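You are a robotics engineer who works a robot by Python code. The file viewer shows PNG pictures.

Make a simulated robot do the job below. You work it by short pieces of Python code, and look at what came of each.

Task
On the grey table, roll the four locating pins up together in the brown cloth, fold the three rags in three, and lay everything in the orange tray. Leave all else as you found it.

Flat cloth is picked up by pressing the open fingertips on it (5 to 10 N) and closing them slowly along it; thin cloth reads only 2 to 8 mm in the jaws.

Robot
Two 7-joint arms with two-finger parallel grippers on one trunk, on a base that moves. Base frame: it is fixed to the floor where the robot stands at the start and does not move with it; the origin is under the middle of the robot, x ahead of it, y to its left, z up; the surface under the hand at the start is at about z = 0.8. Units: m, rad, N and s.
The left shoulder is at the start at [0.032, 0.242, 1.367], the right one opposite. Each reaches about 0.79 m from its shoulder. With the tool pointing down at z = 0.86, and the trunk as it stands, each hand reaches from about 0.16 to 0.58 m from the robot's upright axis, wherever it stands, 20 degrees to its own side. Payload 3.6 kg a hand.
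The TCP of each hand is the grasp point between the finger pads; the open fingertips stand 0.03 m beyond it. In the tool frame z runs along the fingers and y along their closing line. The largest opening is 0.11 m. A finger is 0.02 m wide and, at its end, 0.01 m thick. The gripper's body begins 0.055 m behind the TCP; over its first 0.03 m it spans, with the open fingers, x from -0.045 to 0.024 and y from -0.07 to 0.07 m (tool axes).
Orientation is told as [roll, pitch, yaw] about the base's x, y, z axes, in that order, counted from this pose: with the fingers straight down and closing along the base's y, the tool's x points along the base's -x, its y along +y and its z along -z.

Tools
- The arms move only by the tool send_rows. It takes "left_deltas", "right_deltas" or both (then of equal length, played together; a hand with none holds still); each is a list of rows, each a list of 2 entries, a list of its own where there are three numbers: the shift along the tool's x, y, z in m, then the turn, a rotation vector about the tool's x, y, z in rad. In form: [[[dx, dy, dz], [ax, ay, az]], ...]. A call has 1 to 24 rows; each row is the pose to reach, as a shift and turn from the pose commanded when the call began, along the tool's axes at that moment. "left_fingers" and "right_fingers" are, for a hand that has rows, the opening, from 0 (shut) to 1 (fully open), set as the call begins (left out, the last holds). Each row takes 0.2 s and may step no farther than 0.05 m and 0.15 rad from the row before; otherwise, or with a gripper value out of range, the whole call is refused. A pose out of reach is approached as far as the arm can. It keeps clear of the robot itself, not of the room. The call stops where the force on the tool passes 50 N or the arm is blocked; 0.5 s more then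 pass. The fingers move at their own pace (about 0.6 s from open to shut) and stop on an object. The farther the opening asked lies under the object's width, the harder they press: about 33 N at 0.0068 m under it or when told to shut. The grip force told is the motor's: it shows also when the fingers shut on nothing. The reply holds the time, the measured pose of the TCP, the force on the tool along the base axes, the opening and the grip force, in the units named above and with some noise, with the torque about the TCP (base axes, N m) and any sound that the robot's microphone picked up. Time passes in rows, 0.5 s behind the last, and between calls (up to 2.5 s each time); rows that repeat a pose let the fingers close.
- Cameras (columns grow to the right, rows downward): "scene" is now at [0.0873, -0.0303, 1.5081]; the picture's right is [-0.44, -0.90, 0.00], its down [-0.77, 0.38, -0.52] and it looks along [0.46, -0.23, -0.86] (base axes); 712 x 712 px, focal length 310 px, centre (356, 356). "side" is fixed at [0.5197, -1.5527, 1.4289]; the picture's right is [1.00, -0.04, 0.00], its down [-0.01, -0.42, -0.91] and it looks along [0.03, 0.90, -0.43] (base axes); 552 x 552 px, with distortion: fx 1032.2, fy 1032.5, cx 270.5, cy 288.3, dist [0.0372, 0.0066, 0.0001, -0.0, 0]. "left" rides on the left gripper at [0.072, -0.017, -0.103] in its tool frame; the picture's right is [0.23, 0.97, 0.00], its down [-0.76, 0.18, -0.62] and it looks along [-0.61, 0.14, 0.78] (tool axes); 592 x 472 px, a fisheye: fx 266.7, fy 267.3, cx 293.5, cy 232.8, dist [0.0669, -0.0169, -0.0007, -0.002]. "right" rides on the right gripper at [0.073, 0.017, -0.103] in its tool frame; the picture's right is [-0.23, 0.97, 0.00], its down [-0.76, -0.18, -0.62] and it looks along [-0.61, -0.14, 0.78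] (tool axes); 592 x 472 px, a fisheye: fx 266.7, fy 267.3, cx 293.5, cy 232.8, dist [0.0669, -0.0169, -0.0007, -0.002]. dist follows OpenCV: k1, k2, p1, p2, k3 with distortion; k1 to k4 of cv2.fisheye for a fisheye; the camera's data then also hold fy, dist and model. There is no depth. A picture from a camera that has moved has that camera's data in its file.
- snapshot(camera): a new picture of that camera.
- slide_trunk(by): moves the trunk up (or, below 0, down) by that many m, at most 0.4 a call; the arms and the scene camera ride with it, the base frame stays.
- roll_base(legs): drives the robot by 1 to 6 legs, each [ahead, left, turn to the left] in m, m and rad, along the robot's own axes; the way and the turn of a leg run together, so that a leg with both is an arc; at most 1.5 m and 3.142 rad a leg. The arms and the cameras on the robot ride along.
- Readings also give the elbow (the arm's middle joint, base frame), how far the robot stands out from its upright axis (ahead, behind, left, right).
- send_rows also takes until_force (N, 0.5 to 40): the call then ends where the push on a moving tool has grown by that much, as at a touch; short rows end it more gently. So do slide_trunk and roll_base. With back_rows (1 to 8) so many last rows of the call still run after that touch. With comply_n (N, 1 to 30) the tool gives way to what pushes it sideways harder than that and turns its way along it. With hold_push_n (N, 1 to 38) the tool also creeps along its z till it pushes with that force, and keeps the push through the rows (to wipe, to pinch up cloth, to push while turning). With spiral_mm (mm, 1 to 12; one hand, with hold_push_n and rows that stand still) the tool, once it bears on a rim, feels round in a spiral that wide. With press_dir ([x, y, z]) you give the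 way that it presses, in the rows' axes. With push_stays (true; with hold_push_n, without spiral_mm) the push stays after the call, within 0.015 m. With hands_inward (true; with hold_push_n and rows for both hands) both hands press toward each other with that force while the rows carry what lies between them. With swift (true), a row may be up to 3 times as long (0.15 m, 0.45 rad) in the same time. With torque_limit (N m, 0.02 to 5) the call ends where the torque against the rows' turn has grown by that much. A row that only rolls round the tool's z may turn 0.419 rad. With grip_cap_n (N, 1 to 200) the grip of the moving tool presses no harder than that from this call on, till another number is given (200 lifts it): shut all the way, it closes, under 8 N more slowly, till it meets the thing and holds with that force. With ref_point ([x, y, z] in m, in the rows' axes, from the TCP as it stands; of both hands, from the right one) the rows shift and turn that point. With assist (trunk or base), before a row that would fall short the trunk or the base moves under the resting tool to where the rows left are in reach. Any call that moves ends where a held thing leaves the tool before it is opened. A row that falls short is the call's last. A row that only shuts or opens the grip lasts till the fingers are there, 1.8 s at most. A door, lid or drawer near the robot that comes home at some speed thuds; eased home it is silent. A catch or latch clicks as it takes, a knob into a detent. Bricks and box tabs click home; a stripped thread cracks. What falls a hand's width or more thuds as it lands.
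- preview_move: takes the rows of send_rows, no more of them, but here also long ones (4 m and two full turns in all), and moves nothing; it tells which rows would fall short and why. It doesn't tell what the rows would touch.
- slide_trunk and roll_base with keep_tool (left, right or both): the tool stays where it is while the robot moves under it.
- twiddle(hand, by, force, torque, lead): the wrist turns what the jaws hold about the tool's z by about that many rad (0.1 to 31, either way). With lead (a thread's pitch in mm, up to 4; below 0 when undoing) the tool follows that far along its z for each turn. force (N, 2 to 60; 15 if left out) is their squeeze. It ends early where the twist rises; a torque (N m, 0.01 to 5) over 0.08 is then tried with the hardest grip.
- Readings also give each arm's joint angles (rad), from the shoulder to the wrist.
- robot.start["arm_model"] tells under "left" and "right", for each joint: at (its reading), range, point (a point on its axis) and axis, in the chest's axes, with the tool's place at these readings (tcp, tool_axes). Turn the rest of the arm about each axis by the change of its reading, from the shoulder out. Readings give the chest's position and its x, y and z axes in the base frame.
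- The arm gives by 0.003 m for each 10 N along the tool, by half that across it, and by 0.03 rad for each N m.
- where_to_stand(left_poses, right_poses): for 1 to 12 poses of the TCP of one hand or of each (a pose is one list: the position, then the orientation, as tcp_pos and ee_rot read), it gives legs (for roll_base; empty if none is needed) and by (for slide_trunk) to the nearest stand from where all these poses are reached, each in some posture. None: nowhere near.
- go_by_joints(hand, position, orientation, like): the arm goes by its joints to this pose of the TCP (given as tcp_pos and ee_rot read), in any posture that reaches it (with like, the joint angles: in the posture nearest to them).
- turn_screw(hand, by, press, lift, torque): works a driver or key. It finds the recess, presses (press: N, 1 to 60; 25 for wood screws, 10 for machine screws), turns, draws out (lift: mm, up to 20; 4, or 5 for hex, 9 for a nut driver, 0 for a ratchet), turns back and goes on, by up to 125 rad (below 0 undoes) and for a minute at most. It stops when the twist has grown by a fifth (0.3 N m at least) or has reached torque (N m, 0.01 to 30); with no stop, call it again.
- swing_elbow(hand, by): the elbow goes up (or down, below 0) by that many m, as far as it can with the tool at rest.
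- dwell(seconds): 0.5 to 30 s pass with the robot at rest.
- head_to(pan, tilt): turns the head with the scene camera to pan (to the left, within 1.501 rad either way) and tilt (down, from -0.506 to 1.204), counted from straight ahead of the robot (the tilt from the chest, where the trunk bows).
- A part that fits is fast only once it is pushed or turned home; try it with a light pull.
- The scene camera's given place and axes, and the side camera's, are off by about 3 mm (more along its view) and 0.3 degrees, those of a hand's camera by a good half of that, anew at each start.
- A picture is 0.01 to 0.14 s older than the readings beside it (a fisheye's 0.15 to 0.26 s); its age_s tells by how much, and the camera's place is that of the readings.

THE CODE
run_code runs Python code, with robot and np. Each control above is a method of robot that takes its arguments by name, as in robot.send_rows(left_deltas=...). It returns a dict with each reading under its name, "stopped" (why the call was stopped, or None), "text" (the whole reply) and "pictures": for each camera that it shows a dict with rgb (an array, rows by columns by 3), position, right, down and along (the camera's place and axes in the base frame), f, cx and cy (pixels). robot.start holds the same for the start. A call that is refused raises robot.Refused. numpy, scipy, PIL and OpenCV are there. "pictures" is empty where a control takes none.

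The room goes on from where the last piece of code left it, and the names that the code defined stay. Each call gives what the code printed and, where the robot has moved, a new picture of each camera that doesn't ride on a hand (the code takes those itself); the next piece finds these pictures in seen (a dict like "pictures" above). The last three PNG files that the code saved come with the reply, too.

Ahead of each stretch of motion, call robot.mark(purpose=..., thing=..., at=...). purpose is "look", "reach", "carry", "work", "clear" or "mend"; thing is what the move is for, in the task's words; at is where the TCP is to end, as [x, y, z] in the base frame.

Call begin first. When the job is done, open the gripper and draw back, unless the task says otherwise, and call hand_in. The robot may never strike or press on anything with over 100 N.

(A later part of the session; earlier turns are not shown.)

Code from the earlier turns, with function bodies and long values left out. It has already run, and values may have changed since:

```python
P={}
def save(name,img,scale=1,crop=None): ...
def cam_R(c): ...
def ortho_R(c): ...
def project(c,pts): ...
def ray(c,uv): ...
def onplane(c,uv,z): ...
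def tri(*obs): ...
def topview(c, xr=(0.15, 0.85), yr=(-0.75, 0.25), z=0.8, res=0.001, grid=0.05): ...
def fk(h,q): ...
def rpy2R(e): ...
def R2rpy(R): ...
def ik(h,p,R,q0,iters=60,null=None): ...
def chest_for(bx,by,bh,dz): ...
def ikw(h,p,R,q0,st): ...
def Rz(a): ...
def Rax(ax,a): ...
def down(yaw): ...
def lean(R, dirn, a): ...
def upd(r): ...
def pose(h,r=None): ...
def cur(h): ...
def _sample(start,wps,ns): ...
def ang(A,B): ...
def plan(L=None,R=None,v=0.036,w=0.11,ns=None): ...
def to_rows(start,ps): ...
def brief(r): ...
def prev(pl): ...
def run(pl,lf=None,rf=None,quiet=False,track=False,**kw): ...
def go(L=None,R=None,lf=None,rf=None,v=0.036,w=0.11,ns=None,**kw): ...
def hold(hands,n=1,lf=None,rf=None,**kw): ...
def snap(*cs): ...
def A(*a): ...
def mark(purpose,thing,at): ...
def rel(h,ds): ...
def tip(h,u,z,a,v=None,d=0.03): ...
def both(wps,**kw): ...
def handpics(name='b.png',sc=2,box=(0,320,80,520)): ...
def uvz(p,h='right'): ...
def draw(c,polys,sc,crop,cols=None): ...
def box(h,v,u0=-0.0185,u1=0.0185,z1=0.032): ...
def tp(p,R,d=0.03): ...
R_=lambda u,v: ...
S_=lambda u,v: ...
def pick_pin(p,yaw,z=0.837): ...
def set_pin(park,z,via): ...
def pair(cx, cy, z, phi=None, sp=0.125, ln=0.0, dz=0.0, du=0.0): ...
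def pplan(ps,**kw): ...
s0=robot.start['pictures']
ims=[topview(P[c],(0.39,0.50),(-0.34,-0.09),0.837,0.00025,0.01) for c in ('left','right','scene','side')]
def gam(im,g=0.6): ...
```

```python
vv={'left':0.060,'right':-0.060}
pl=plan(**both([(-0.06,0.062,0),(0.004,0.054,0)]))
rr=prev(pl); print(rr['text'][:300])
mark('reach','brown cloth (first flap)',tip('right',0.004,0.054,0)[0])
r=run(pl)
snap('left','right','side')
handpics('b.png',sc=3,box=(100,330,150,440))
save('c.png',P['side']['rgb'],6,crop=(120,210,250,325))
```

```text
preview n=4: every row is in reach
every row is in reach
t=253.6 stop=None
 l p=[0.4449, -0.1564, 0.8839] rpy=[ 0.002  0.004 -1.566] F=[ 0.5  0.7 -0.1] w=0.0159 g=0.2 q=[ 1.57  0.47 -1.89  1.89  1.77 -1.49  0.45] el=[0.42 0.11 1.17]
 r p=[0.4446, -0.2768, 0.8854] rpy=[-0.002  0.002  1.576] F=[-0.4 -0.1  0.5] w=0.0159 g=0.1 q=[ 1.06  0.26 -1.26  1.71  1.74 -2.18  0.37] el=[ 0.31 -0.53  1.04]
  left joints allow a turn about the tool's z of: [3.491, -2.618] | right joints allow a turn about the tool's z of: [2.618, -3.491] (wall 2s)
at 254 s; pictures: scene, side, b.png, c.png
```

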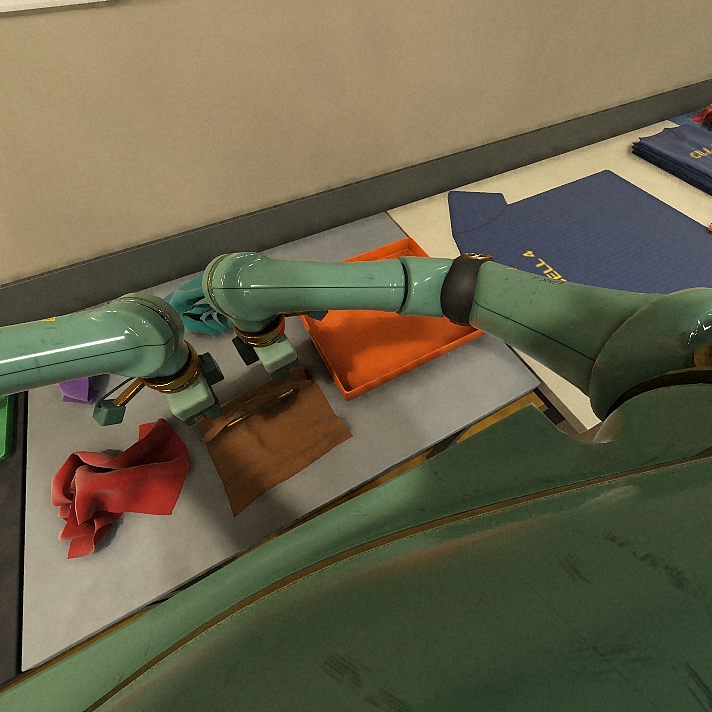

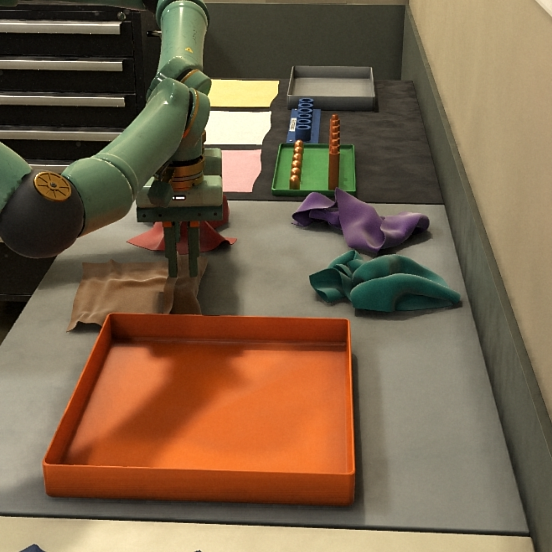

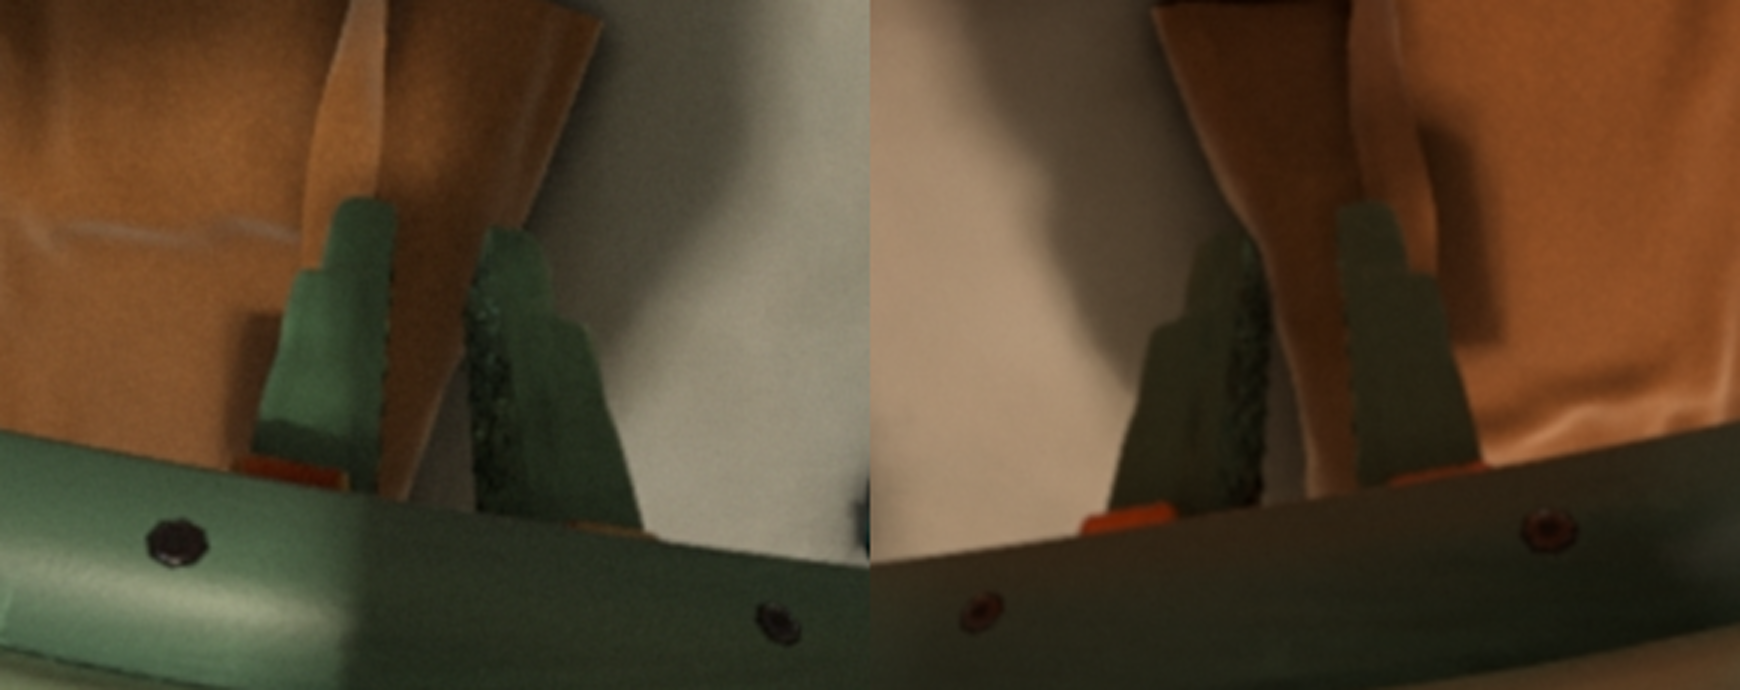

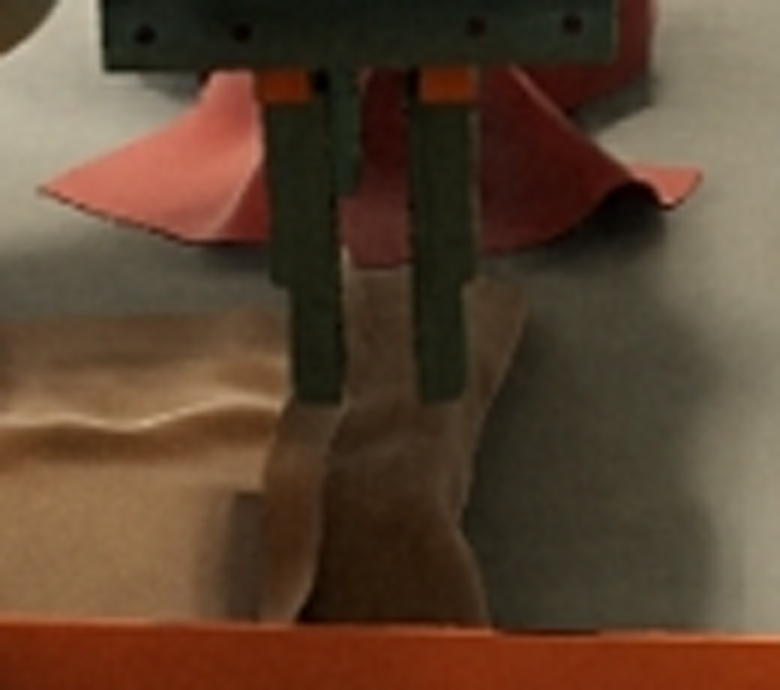

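```python
save('a.png',np.hstack([gam(P['left']['rgb'][50:210,220:380],0.7),gam(P['right']['rgb'][50:210,210:370],0.7)]),6)
```

```text
at 254 s; pictures: a.png
```

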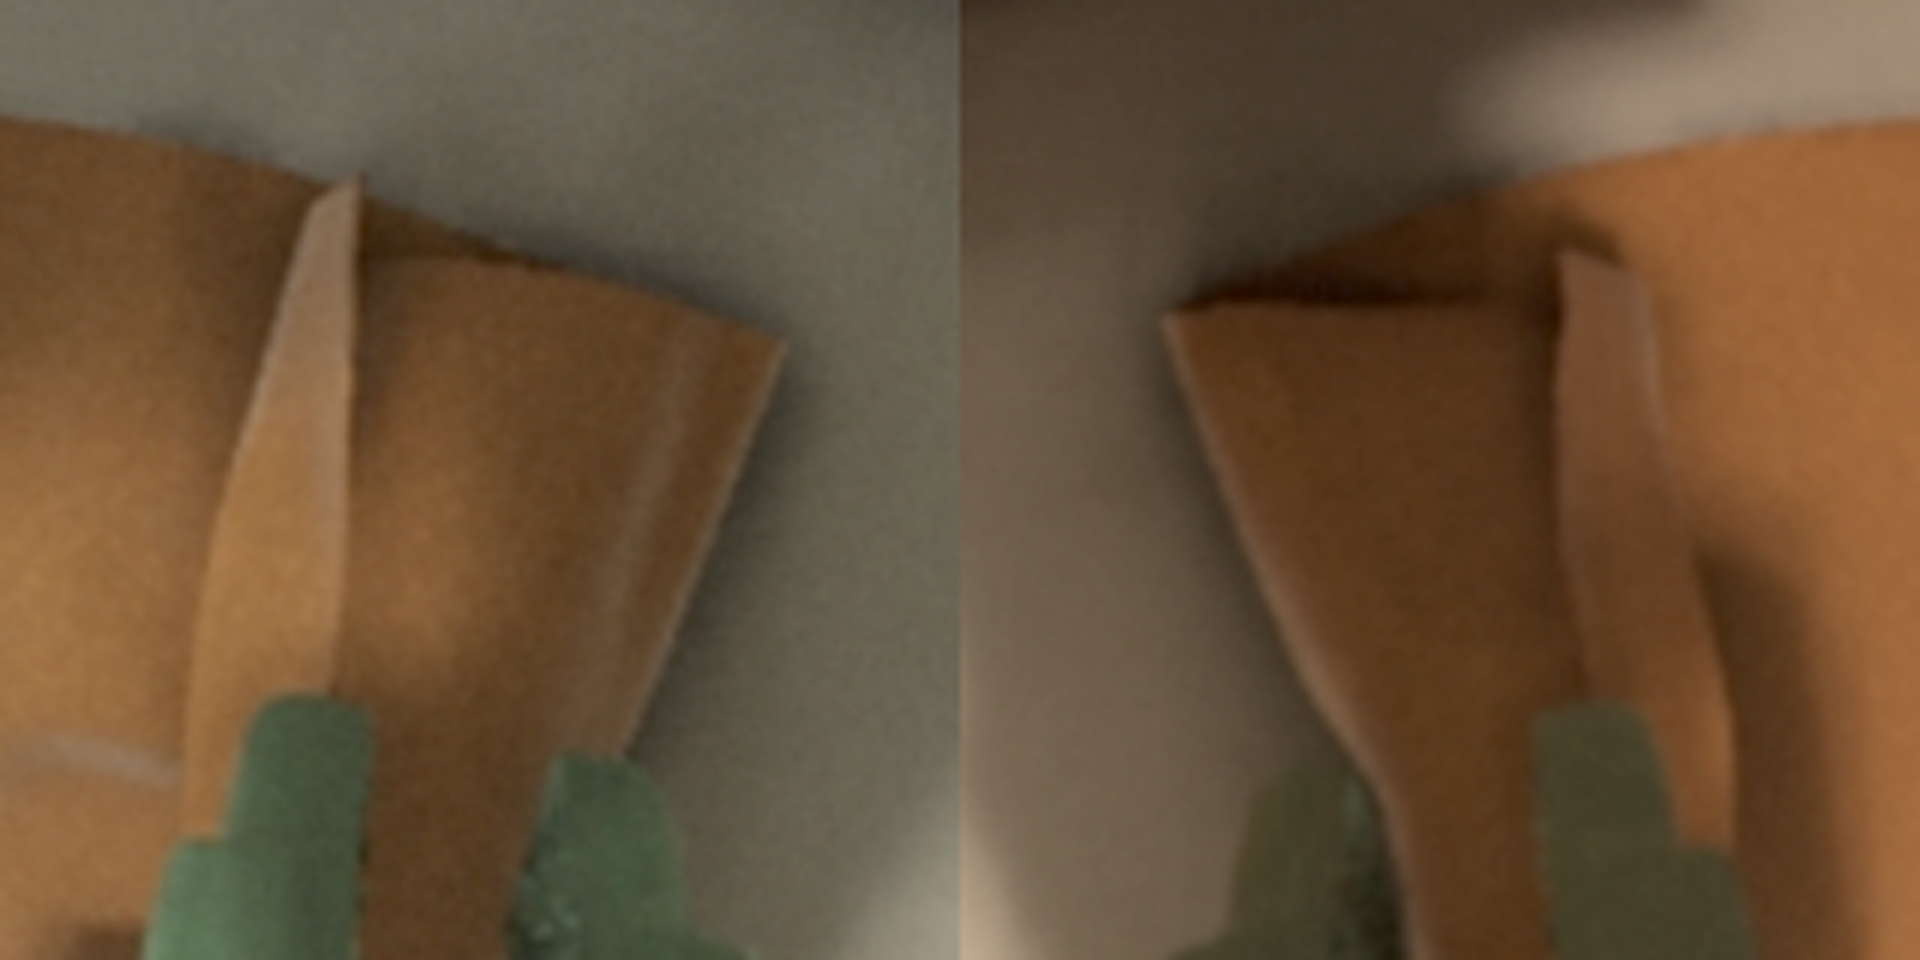

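```python
a=topview(P['left'],(0.40,0.49),(-0.20,-0.09),0.832,0.00015,0.01); b=topview(P['right'],(0.40,0.49),(-0.34,-0.23),0.832,0.00015,0.01)
save('a.png',np.hstack([gam(a,0.7),gam(b,0.7)]),1)
pl=plan(**both([(0.020,0.044,0),(0.012,0.0365,0),(-0.012,0.0365,3),(-0.029,0.034,8),(-0.037,0.024,13),(-0.039,0.011,15),(-0.055,0.022,10)]),v=0.012)
print(len(pl['left'])); rr=prev(pl)
```

```text
14
preview n=14: every row is in reach
at 254 s; pictures: scene, side, a.png
```

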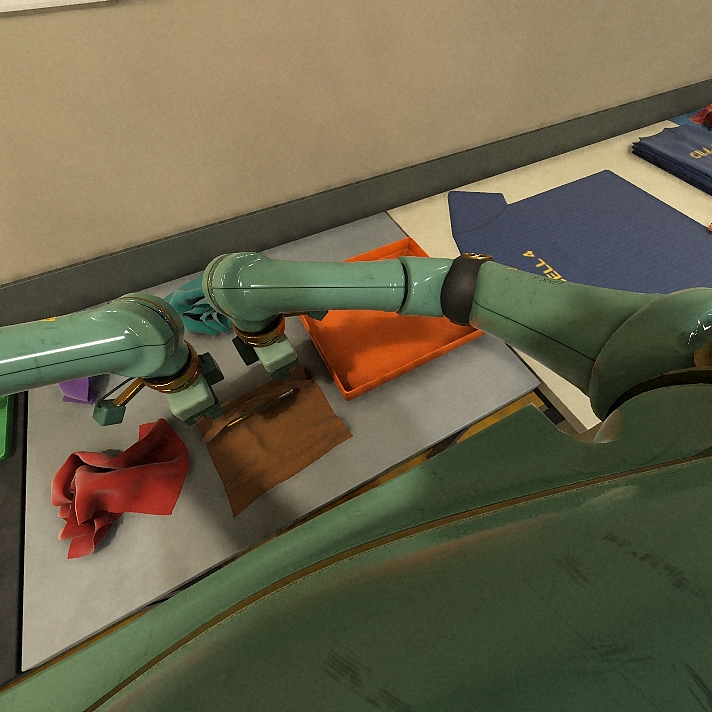

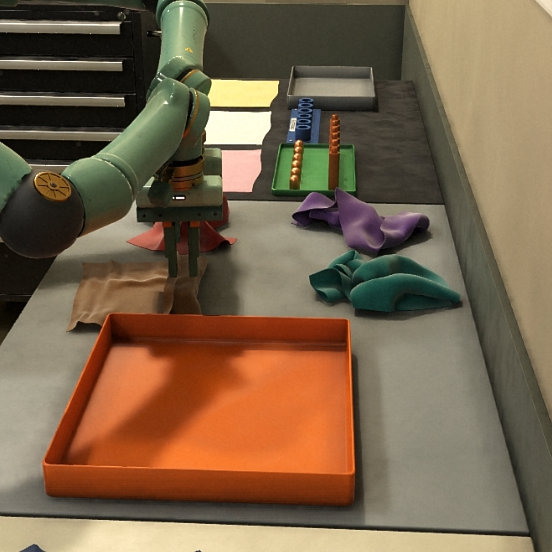

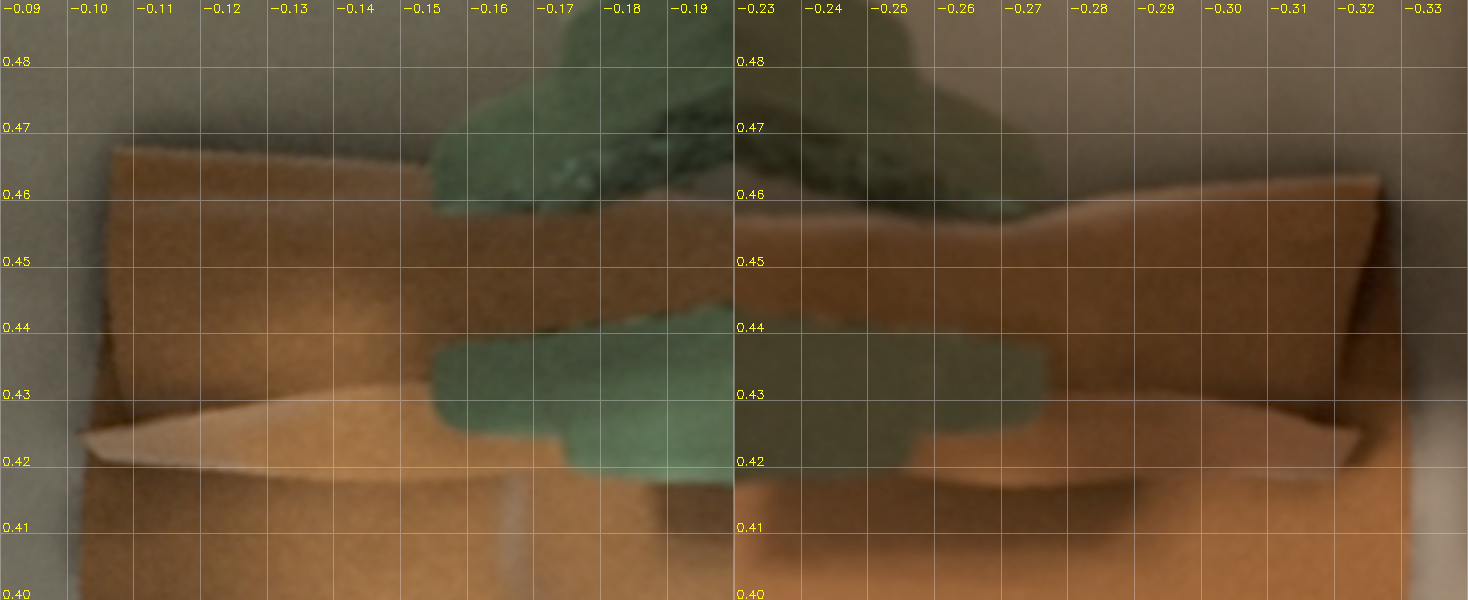

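```python
pl=plan(**both([(0.018,0.045,0),(0.011,0.0365,0),(-0.013,0.036,2),(-0.031,0.033,7),(-0.039,0.023,12),(-0.0405,0.010,14)]),v=0.012)
mark('work','brown cloth (smooth the first flap down)',pl['right'][-1][0])
r=run(pl)
snap('left','right','side')
save('a.png',np.hstack([gam(P['left']['rgb'][50:260,190:400],0.7),gam(P['right']['rgb'][50:260,180:390],0.7)]),4)
save('c.png',P['side']['rgb'],6,crop=(110,210,240,325))
```

```text
t=256.7 stop=None
 l p=[0.3925, -0.1567, 0.8393] rpy=[ 0.241  0.    -1.565] F=[ 0.6  0.2 -0.2] w=0.0159 g=0.1 q=[ 1.46  0.42 -2.03  2.1   1.31 -1.56  0.89] el=[0.42 0.1  1.14]
 r p=[0.3931, -0.2761, 0.8403] rpy=[-0.245  0.003  1.573] F=[-0.1 -0.2  0.3] w=0.0159 g=0.0 q=[ 0.87  0.35 -1.37  1.97  1.28 -2.08  0.46] el=[ 0.27 -0.55  1.  ]
  left joints allow a turn about the tool's z of: [4.014, -2.269] | right joints allow a turn about the tool's z of: [3.142, -3.665] (wall 24s)
at 257 s; pictures: scene, side, a.png, c.png
```

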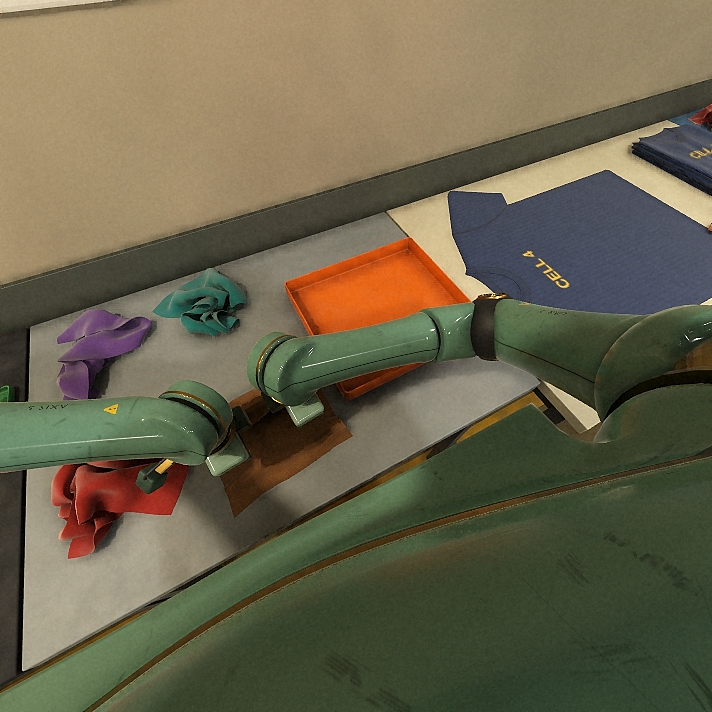

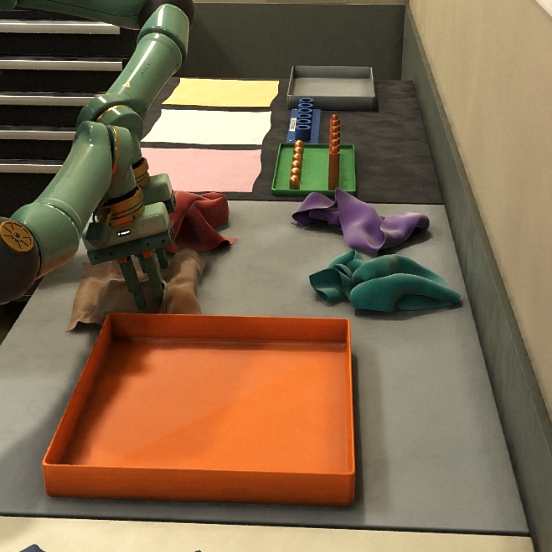

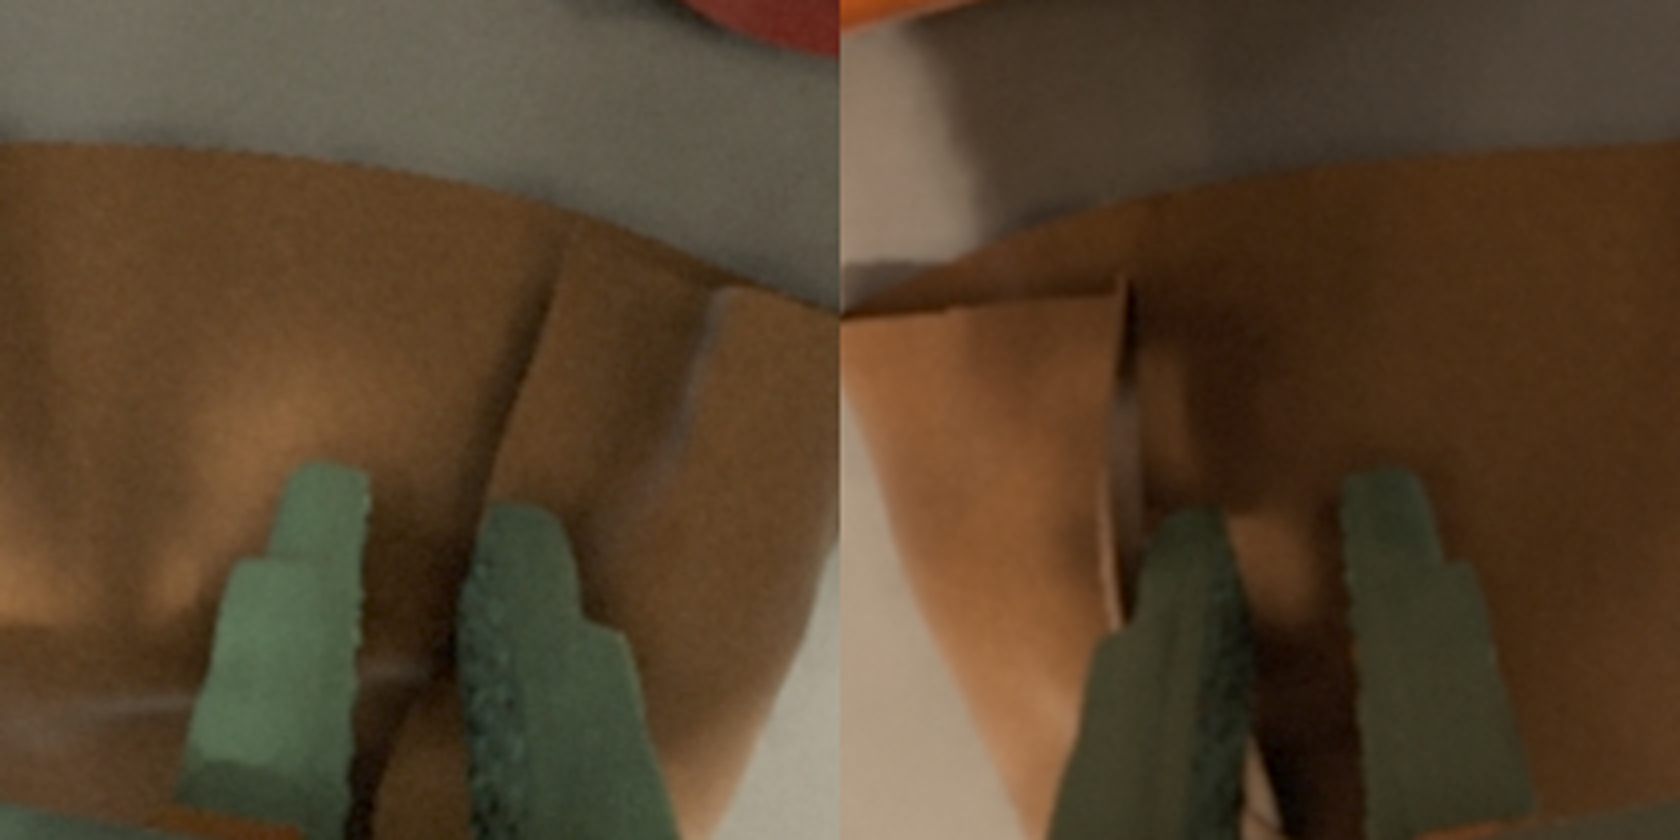

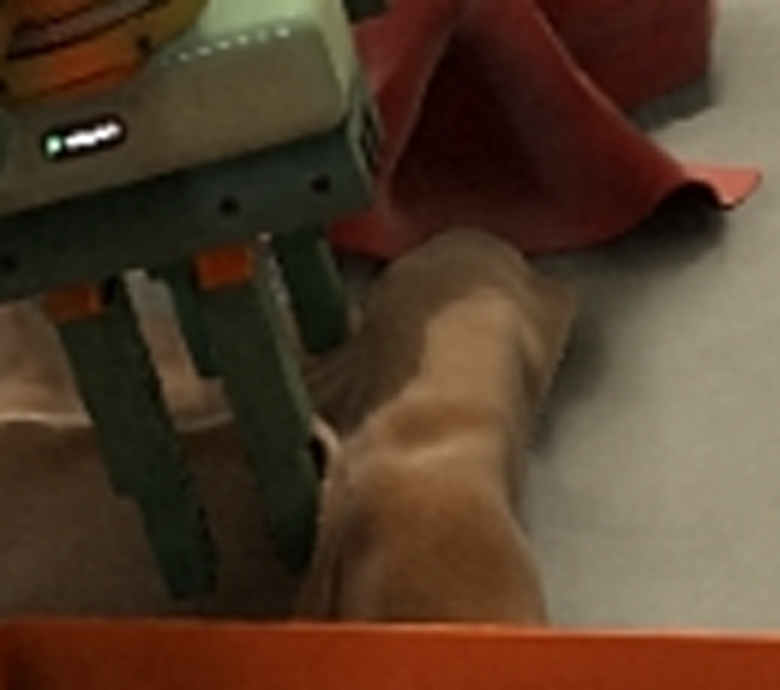

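```python
pl=plan(**both([(-0.052,0.013,12),(-0.072,0.032,5)]),v=0.015)
mark('clear','brown cloth (first flap)',pl['right'][-1][0])
r=run(pl)
snap('left','right','side','scene')
save('a.png',np.hstack([gam(P['left']['rgb'][90:330,270:510],0.7),gam(P['right']['rgb'][90:330,80:320],0.7)]),4)
save('c.png',P['side']['rgb'],6,crop=(110,210,240,325))
```

```text
t=258.3 stop=None
 l p=[0.365, -0.1569, 0.8624] rpy=[ 0.085  0.    -1.565] F=[0.5 0.5 0.1] w=0.0159 g=0.1 q=[ 1.51  0.44 -1.99  2.15  1.51 -1.54  0.84] el=[0.42 0.11 1.15]
 r p=[0.3664, -0.2767, 0.8624] rpy=[-0.087  0.001  1.575] F=[-0.2 -0.2  0.4] w=0.0159 g=0.0 q=[ 0.93  0.35 -1.36  2.02  1.57 -2.2   0.59] el=[ 0.28 -0.56  1.01]
  left joints allow a turn about the tool's z of: [3.84, -2.094] | right joints allow a turn about the tool's z of: [2.269, -3.491] (wall 15s)
at 258 s; pictures: scene, side, a.png, c.png
```

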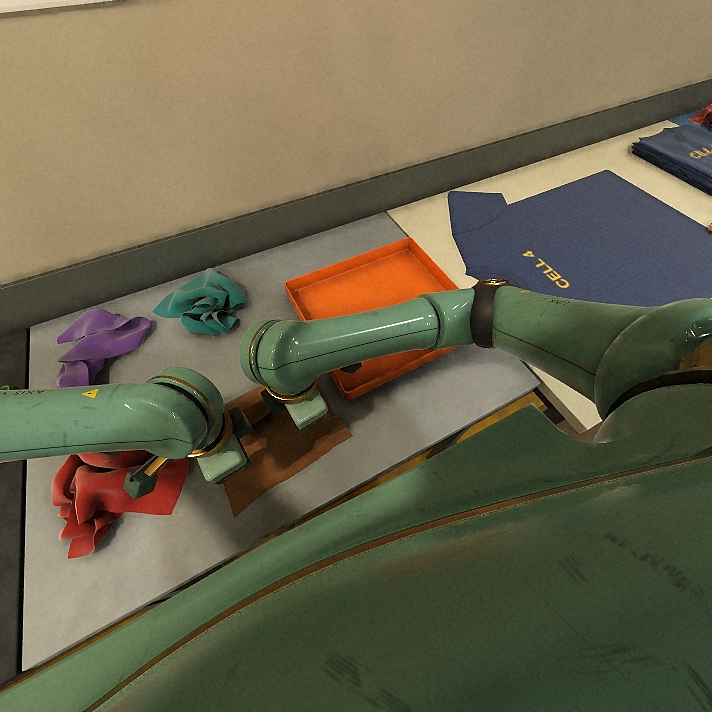

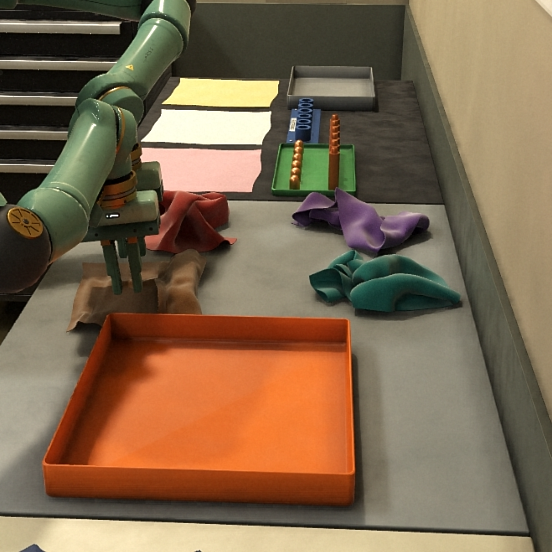

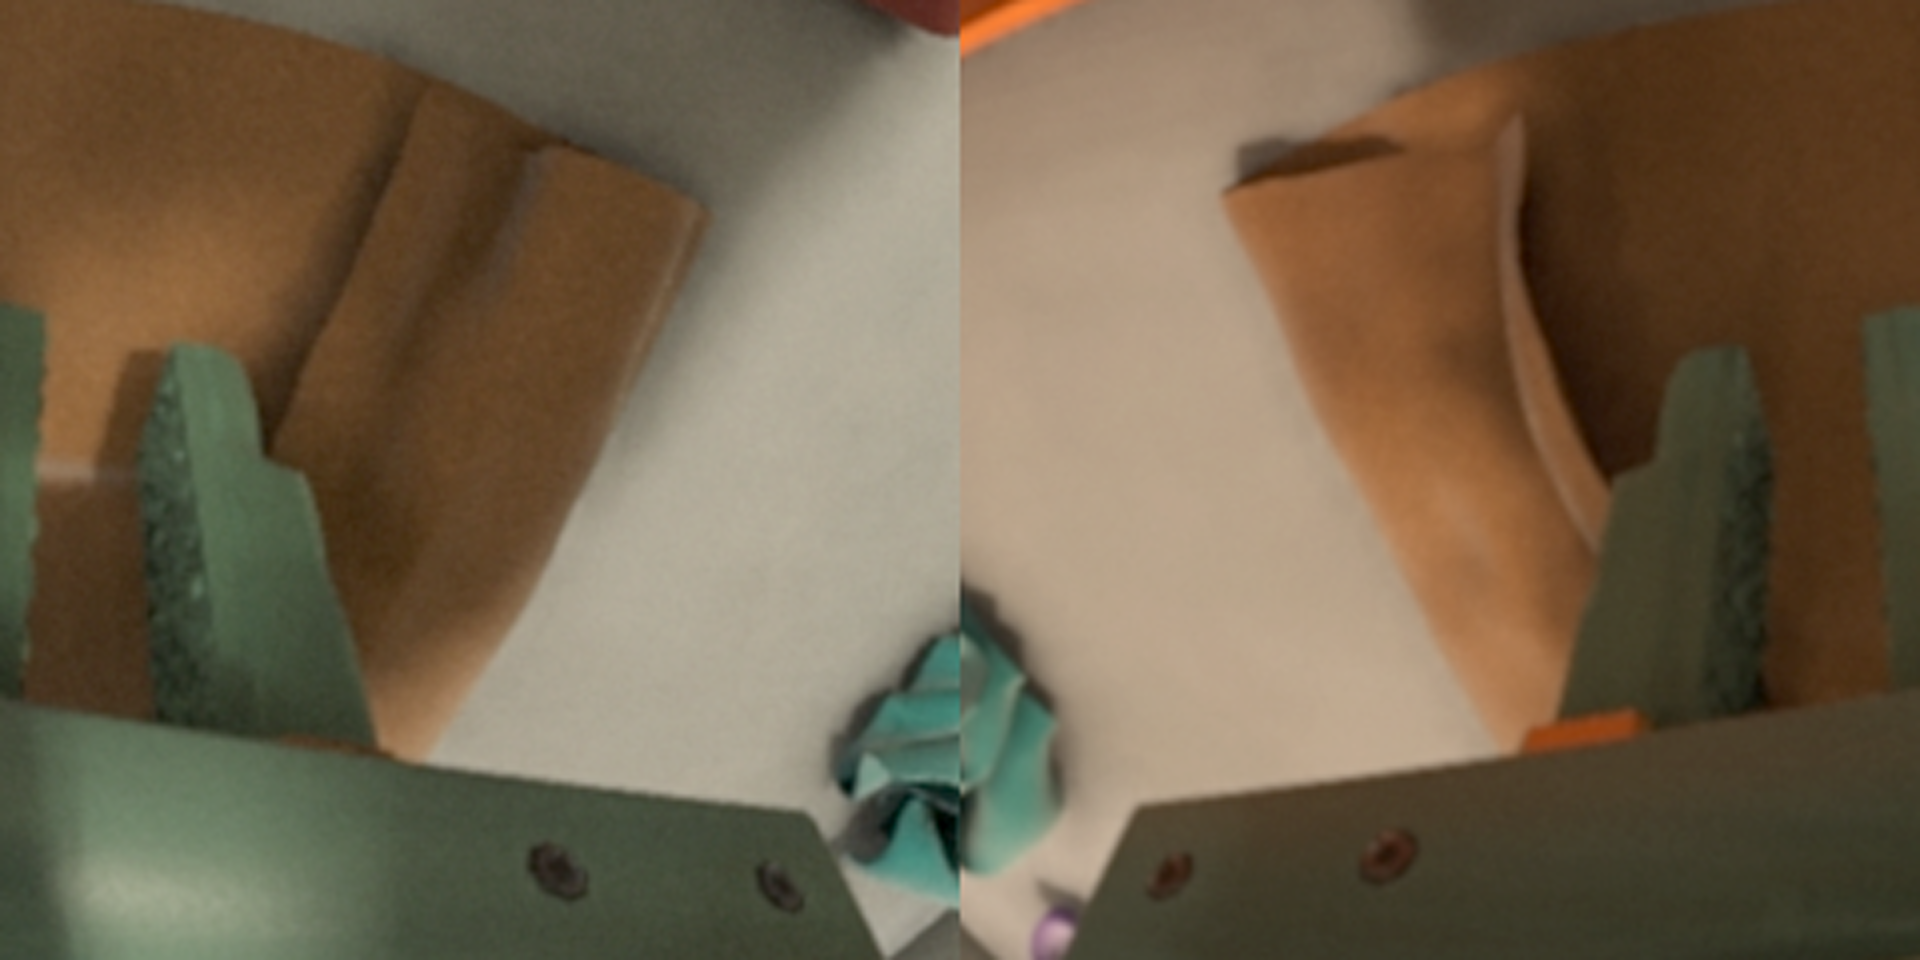

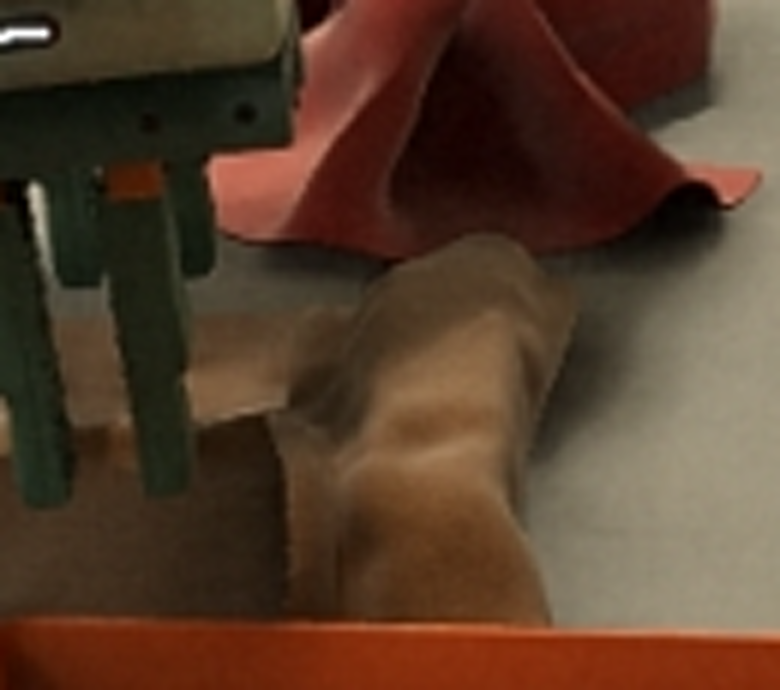

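```python
for z in (0.825,0.83,0.835,0.84):
    print(z,[np.round(onplane(P['right'],(80+(px-960)/4,90+py/4),z),4) for px,py in ((1520,120),(1500,250),(1515,390),(1595,550))])
    print('   side',[np.round(onplane(P['side'],(110+px/6,210+py/6),z),4) for px,py in ((272,412),(288,500),(288,600),(338,520))])
save('a.png',gam(topview(P['scene'],(0.37,0.50),(-0.34,-0.09),0.83,0.00025,0.01)),1)
```

```text
0.825 [array([ 0.401, -0.323,  0.825]), array([ 0.411, -0.305,  0.825]), array([ 0.418, -0.282,  0.825]), array([ 0.416, -0.249,  0.825])]
   side [array([ 0.404, -0.23 ,  0.825]), array([ 0.411, -0.278,  0.825]), array([ 0.414, -0.33 ,  0.825]), array([ 0.423, -0.289,  0.825])]
0.83 [array([ 0.399, -0.324,  0.83 ]), array([ 0.409, -0.307,  0.83 ]), array([ 0.415, -0.285,  0.83 ]), array([ 0.413, -0.253,  0.83 ])]
   side [array([ 0.405, -0.241,  0.83 ]), array([ 0.412, -0.289,  0.83 ]), array([ 0.415, -0.34 ,  0.83 ]), array([ 0.424, -0.3  ,  0.83 ])]
0.835 [array([ 0.397, -0.325,  0.835]), array([ 0.406, -0.308,  0.835]), array([ 0.412, -0.287,  0.835]), array([ 0.411, -0.257,  0.835])]
   side [array([ 0.406, -0.252,  0.835]), array([ 0.413, -0.299,  0.835]), array([ 0.416, -0.35 ,  0.835]), array([ 0.425, -0.31 ,  0.835])]
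0.84 [array([ 0.395, -0.326,  0.84 ]), array([ 0.404, -0.31 ,  0.84 ]), array([ 0.41 , -0.289,  0.84 ]), array([ 0.408, -0.26 ,  0.84 ])]
   side [array([ 0.407, -0.263,  0.84 ]), array([ 0.414, -0.31 ,  0.84 ]), array([ 0.417, -0.36 ,  0.84 ]), array([ 0.425, -0.321,  0.84 ])]
at 258 s; pictures: a.png
```

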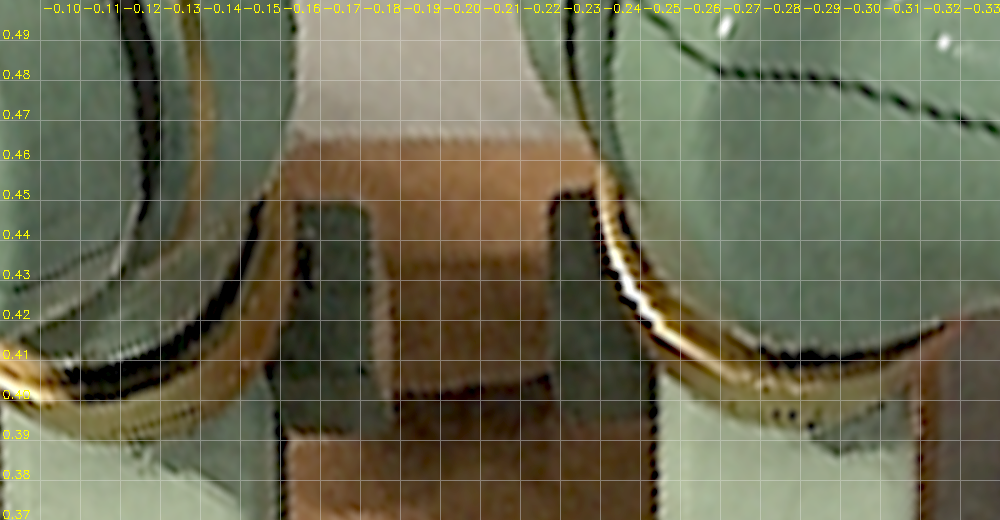

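```python
w=[(-0.045,0.050,3),(-0.024,0.046,3),(-0.026,0.037,4),(-0.035,0.029,6),(-0.038,0.020,8),(-0.036,0.011,10),(-0.034,0.0055,10)]
pl=plan(R=[tip('right',*x,v=-0.064) for x in w],v=[0.03,0.02,0.01,0.01,0.01,0.01,0.01])
print(len(pl['right'])); rr=prev(pl)
mark('work','brown cloth (smooth the first flap down)',pl['right'][-1][0])
r=run(pl,rf=0.002)
snap('right','side')
save('a.png',gam(P['right']['rgb'][60:300,150:390],0.7),4)
save('c.png',P['side']['rgb'],6,crop=(110,210,240,325))
```

```text
10
preview n=10: every row is in reach
t=260.7 stop=None
 l p=[0.3651, -0.1569, 0.8624] rpy=[ 0.085  0.    -1.565] F=[0.6 0.4 0. ] w=0.0159 g=0.1 q=[ 1.51  0.44 -1.99  2.15  1.51 -1.54  0.84] el=[0.42 0.11 1.15]
 r p=[0.4018, -0.2804, 0.8355] rpy=[-0.174 -0.002  1.574] F=[-0.2 -0.1  0.3] w=0.0000 g=26.2 q=[ 0.87  0.34 -1.32  1.91  1.34 -2.07  0.39] el=[ 0.27 -0.55  1.  ]
  right joints allow a turn about the tool's z of: [3.142, -3.491] (wall 16s)
at 261 s; pictures: scene, side, a.png, c.png
```

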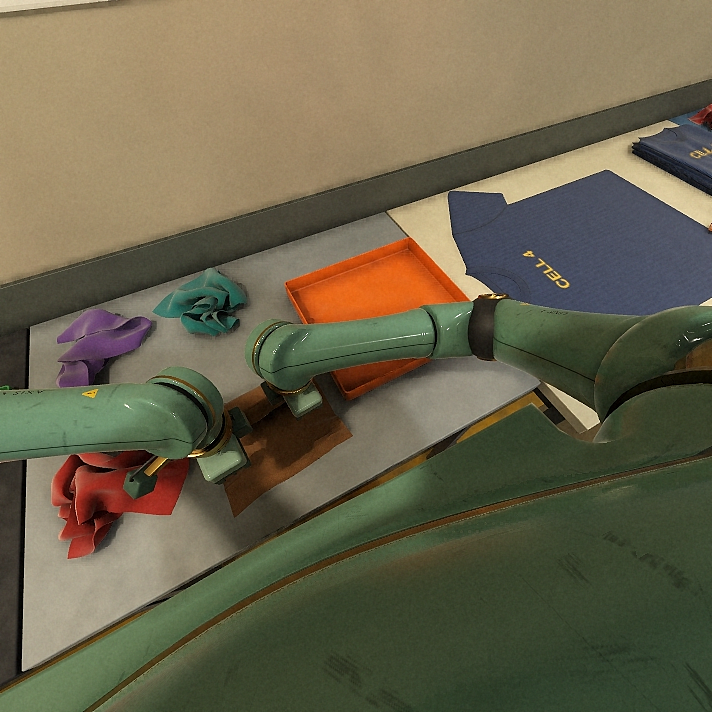

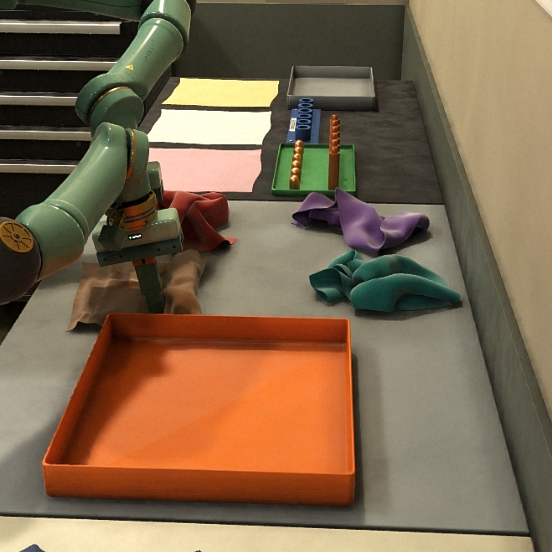

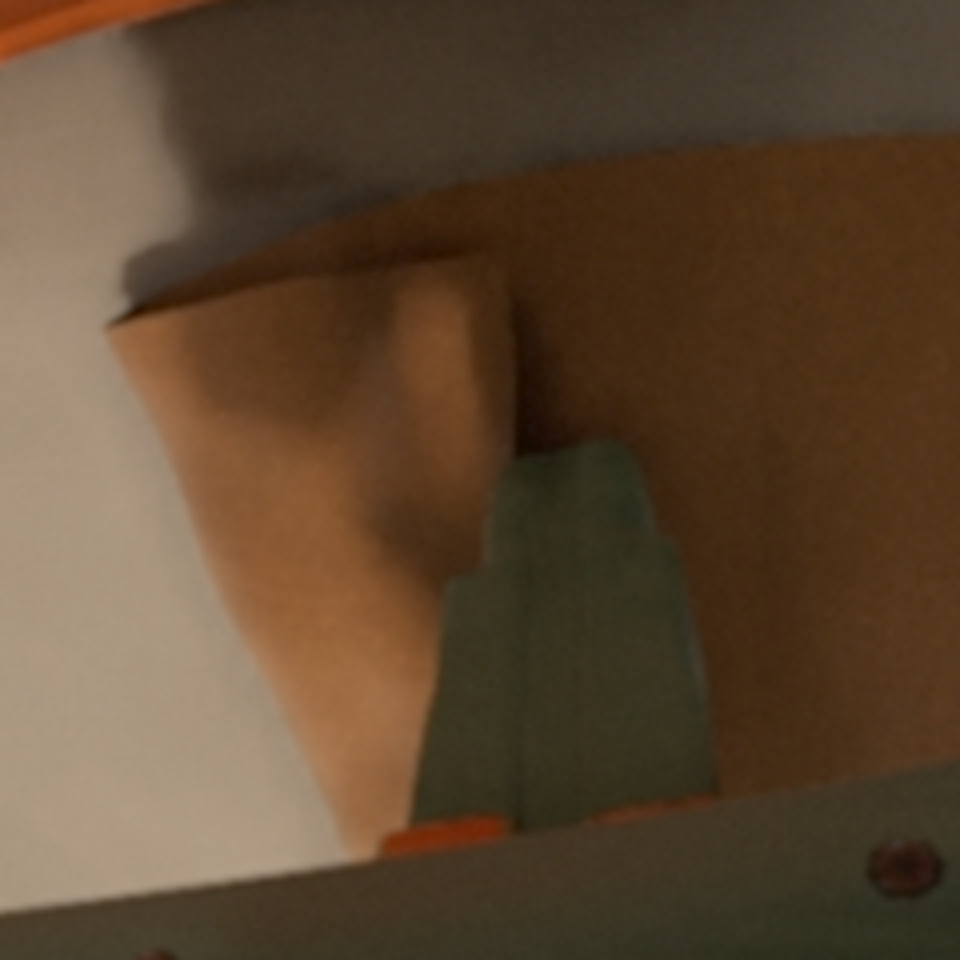

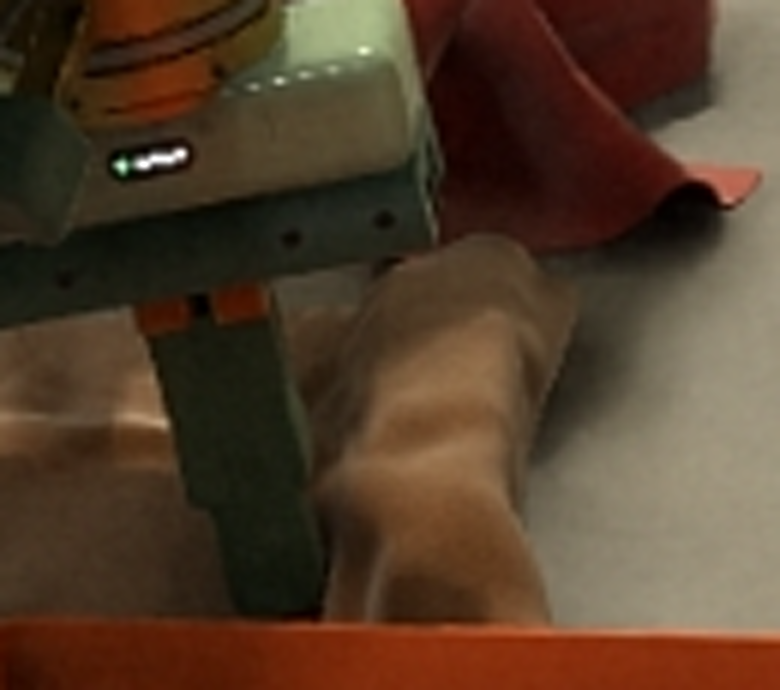

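```python
vv={'left':0.0665,'right':-0.0665}
L=[tip('left',-0.080,0.030,4,v=0.062),tip('left',-0.105,0.026,2),tip('left',-0.1295,0.016,0)]
R=[tip('right',-0.060,0.010,8,v=-0.065),tip('right',-0.100,0.024,2),tip('right',-0.1315,0.016,0)]
pl=plan(L,R,v=0.025); rr=prev(pl)
mark('reach','brown cloth (near edge)',R[-1][0])
run({h:p[:2] for h,p in pl.items()},quiet=True,track=True)
r=run({h:p[2:] for h,p in pl.items()},lf=0.0305,rf=0.0305)
snap('left','right','side')
handpics('b.png',sc=2,box=(60,330,100,540))
save('c.png',P['side']['rgb'],6,crop=(60,210,240,345))
a=topview(P['left'],(0.26,0.40),(-0.20,-0.08),0.801,0.0002,0.01); b=topview(P['right'],(0.26,0.40),(-0.35,-0.23),0.801,0.0002,0.01)
save('a.png',np.hstack([gam(a,0.7),gam(b,0.7)]),1)
```

```text
preview n=6: every row is in reach
t=263.3 stop=None
 l p=[0.3114, -0.1497, 0.8464] rpy=[-0.002  0.    -1.565] F=[0.3 0.5 0. ] w=0.0309 g=0.0 q=[ 1.45  0.43 -2.04  2.23  1.48 -1.53  0.93] el=[0.41 0.1  1.13]
 r p=[0.3093, -0.2834, 0.8465] rpy=[-0.004 -0.003  1.576] F=[-0.3  0.   0.5] w=0.0300 g=0.0 q=[ 0.85  0.4  -1.41  2.13  1.59 -2.22  0.68] el=[ 0.26 -0.57  1.  ]
  left joints allow a turn about the tool's z of: [4.014, -2.094] | right joints allow a turn about the tool's z of: [2.269, -3.665] (wall 2s)
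at 263 s; pictures: scene, side, b.png, c.png, a.png
```

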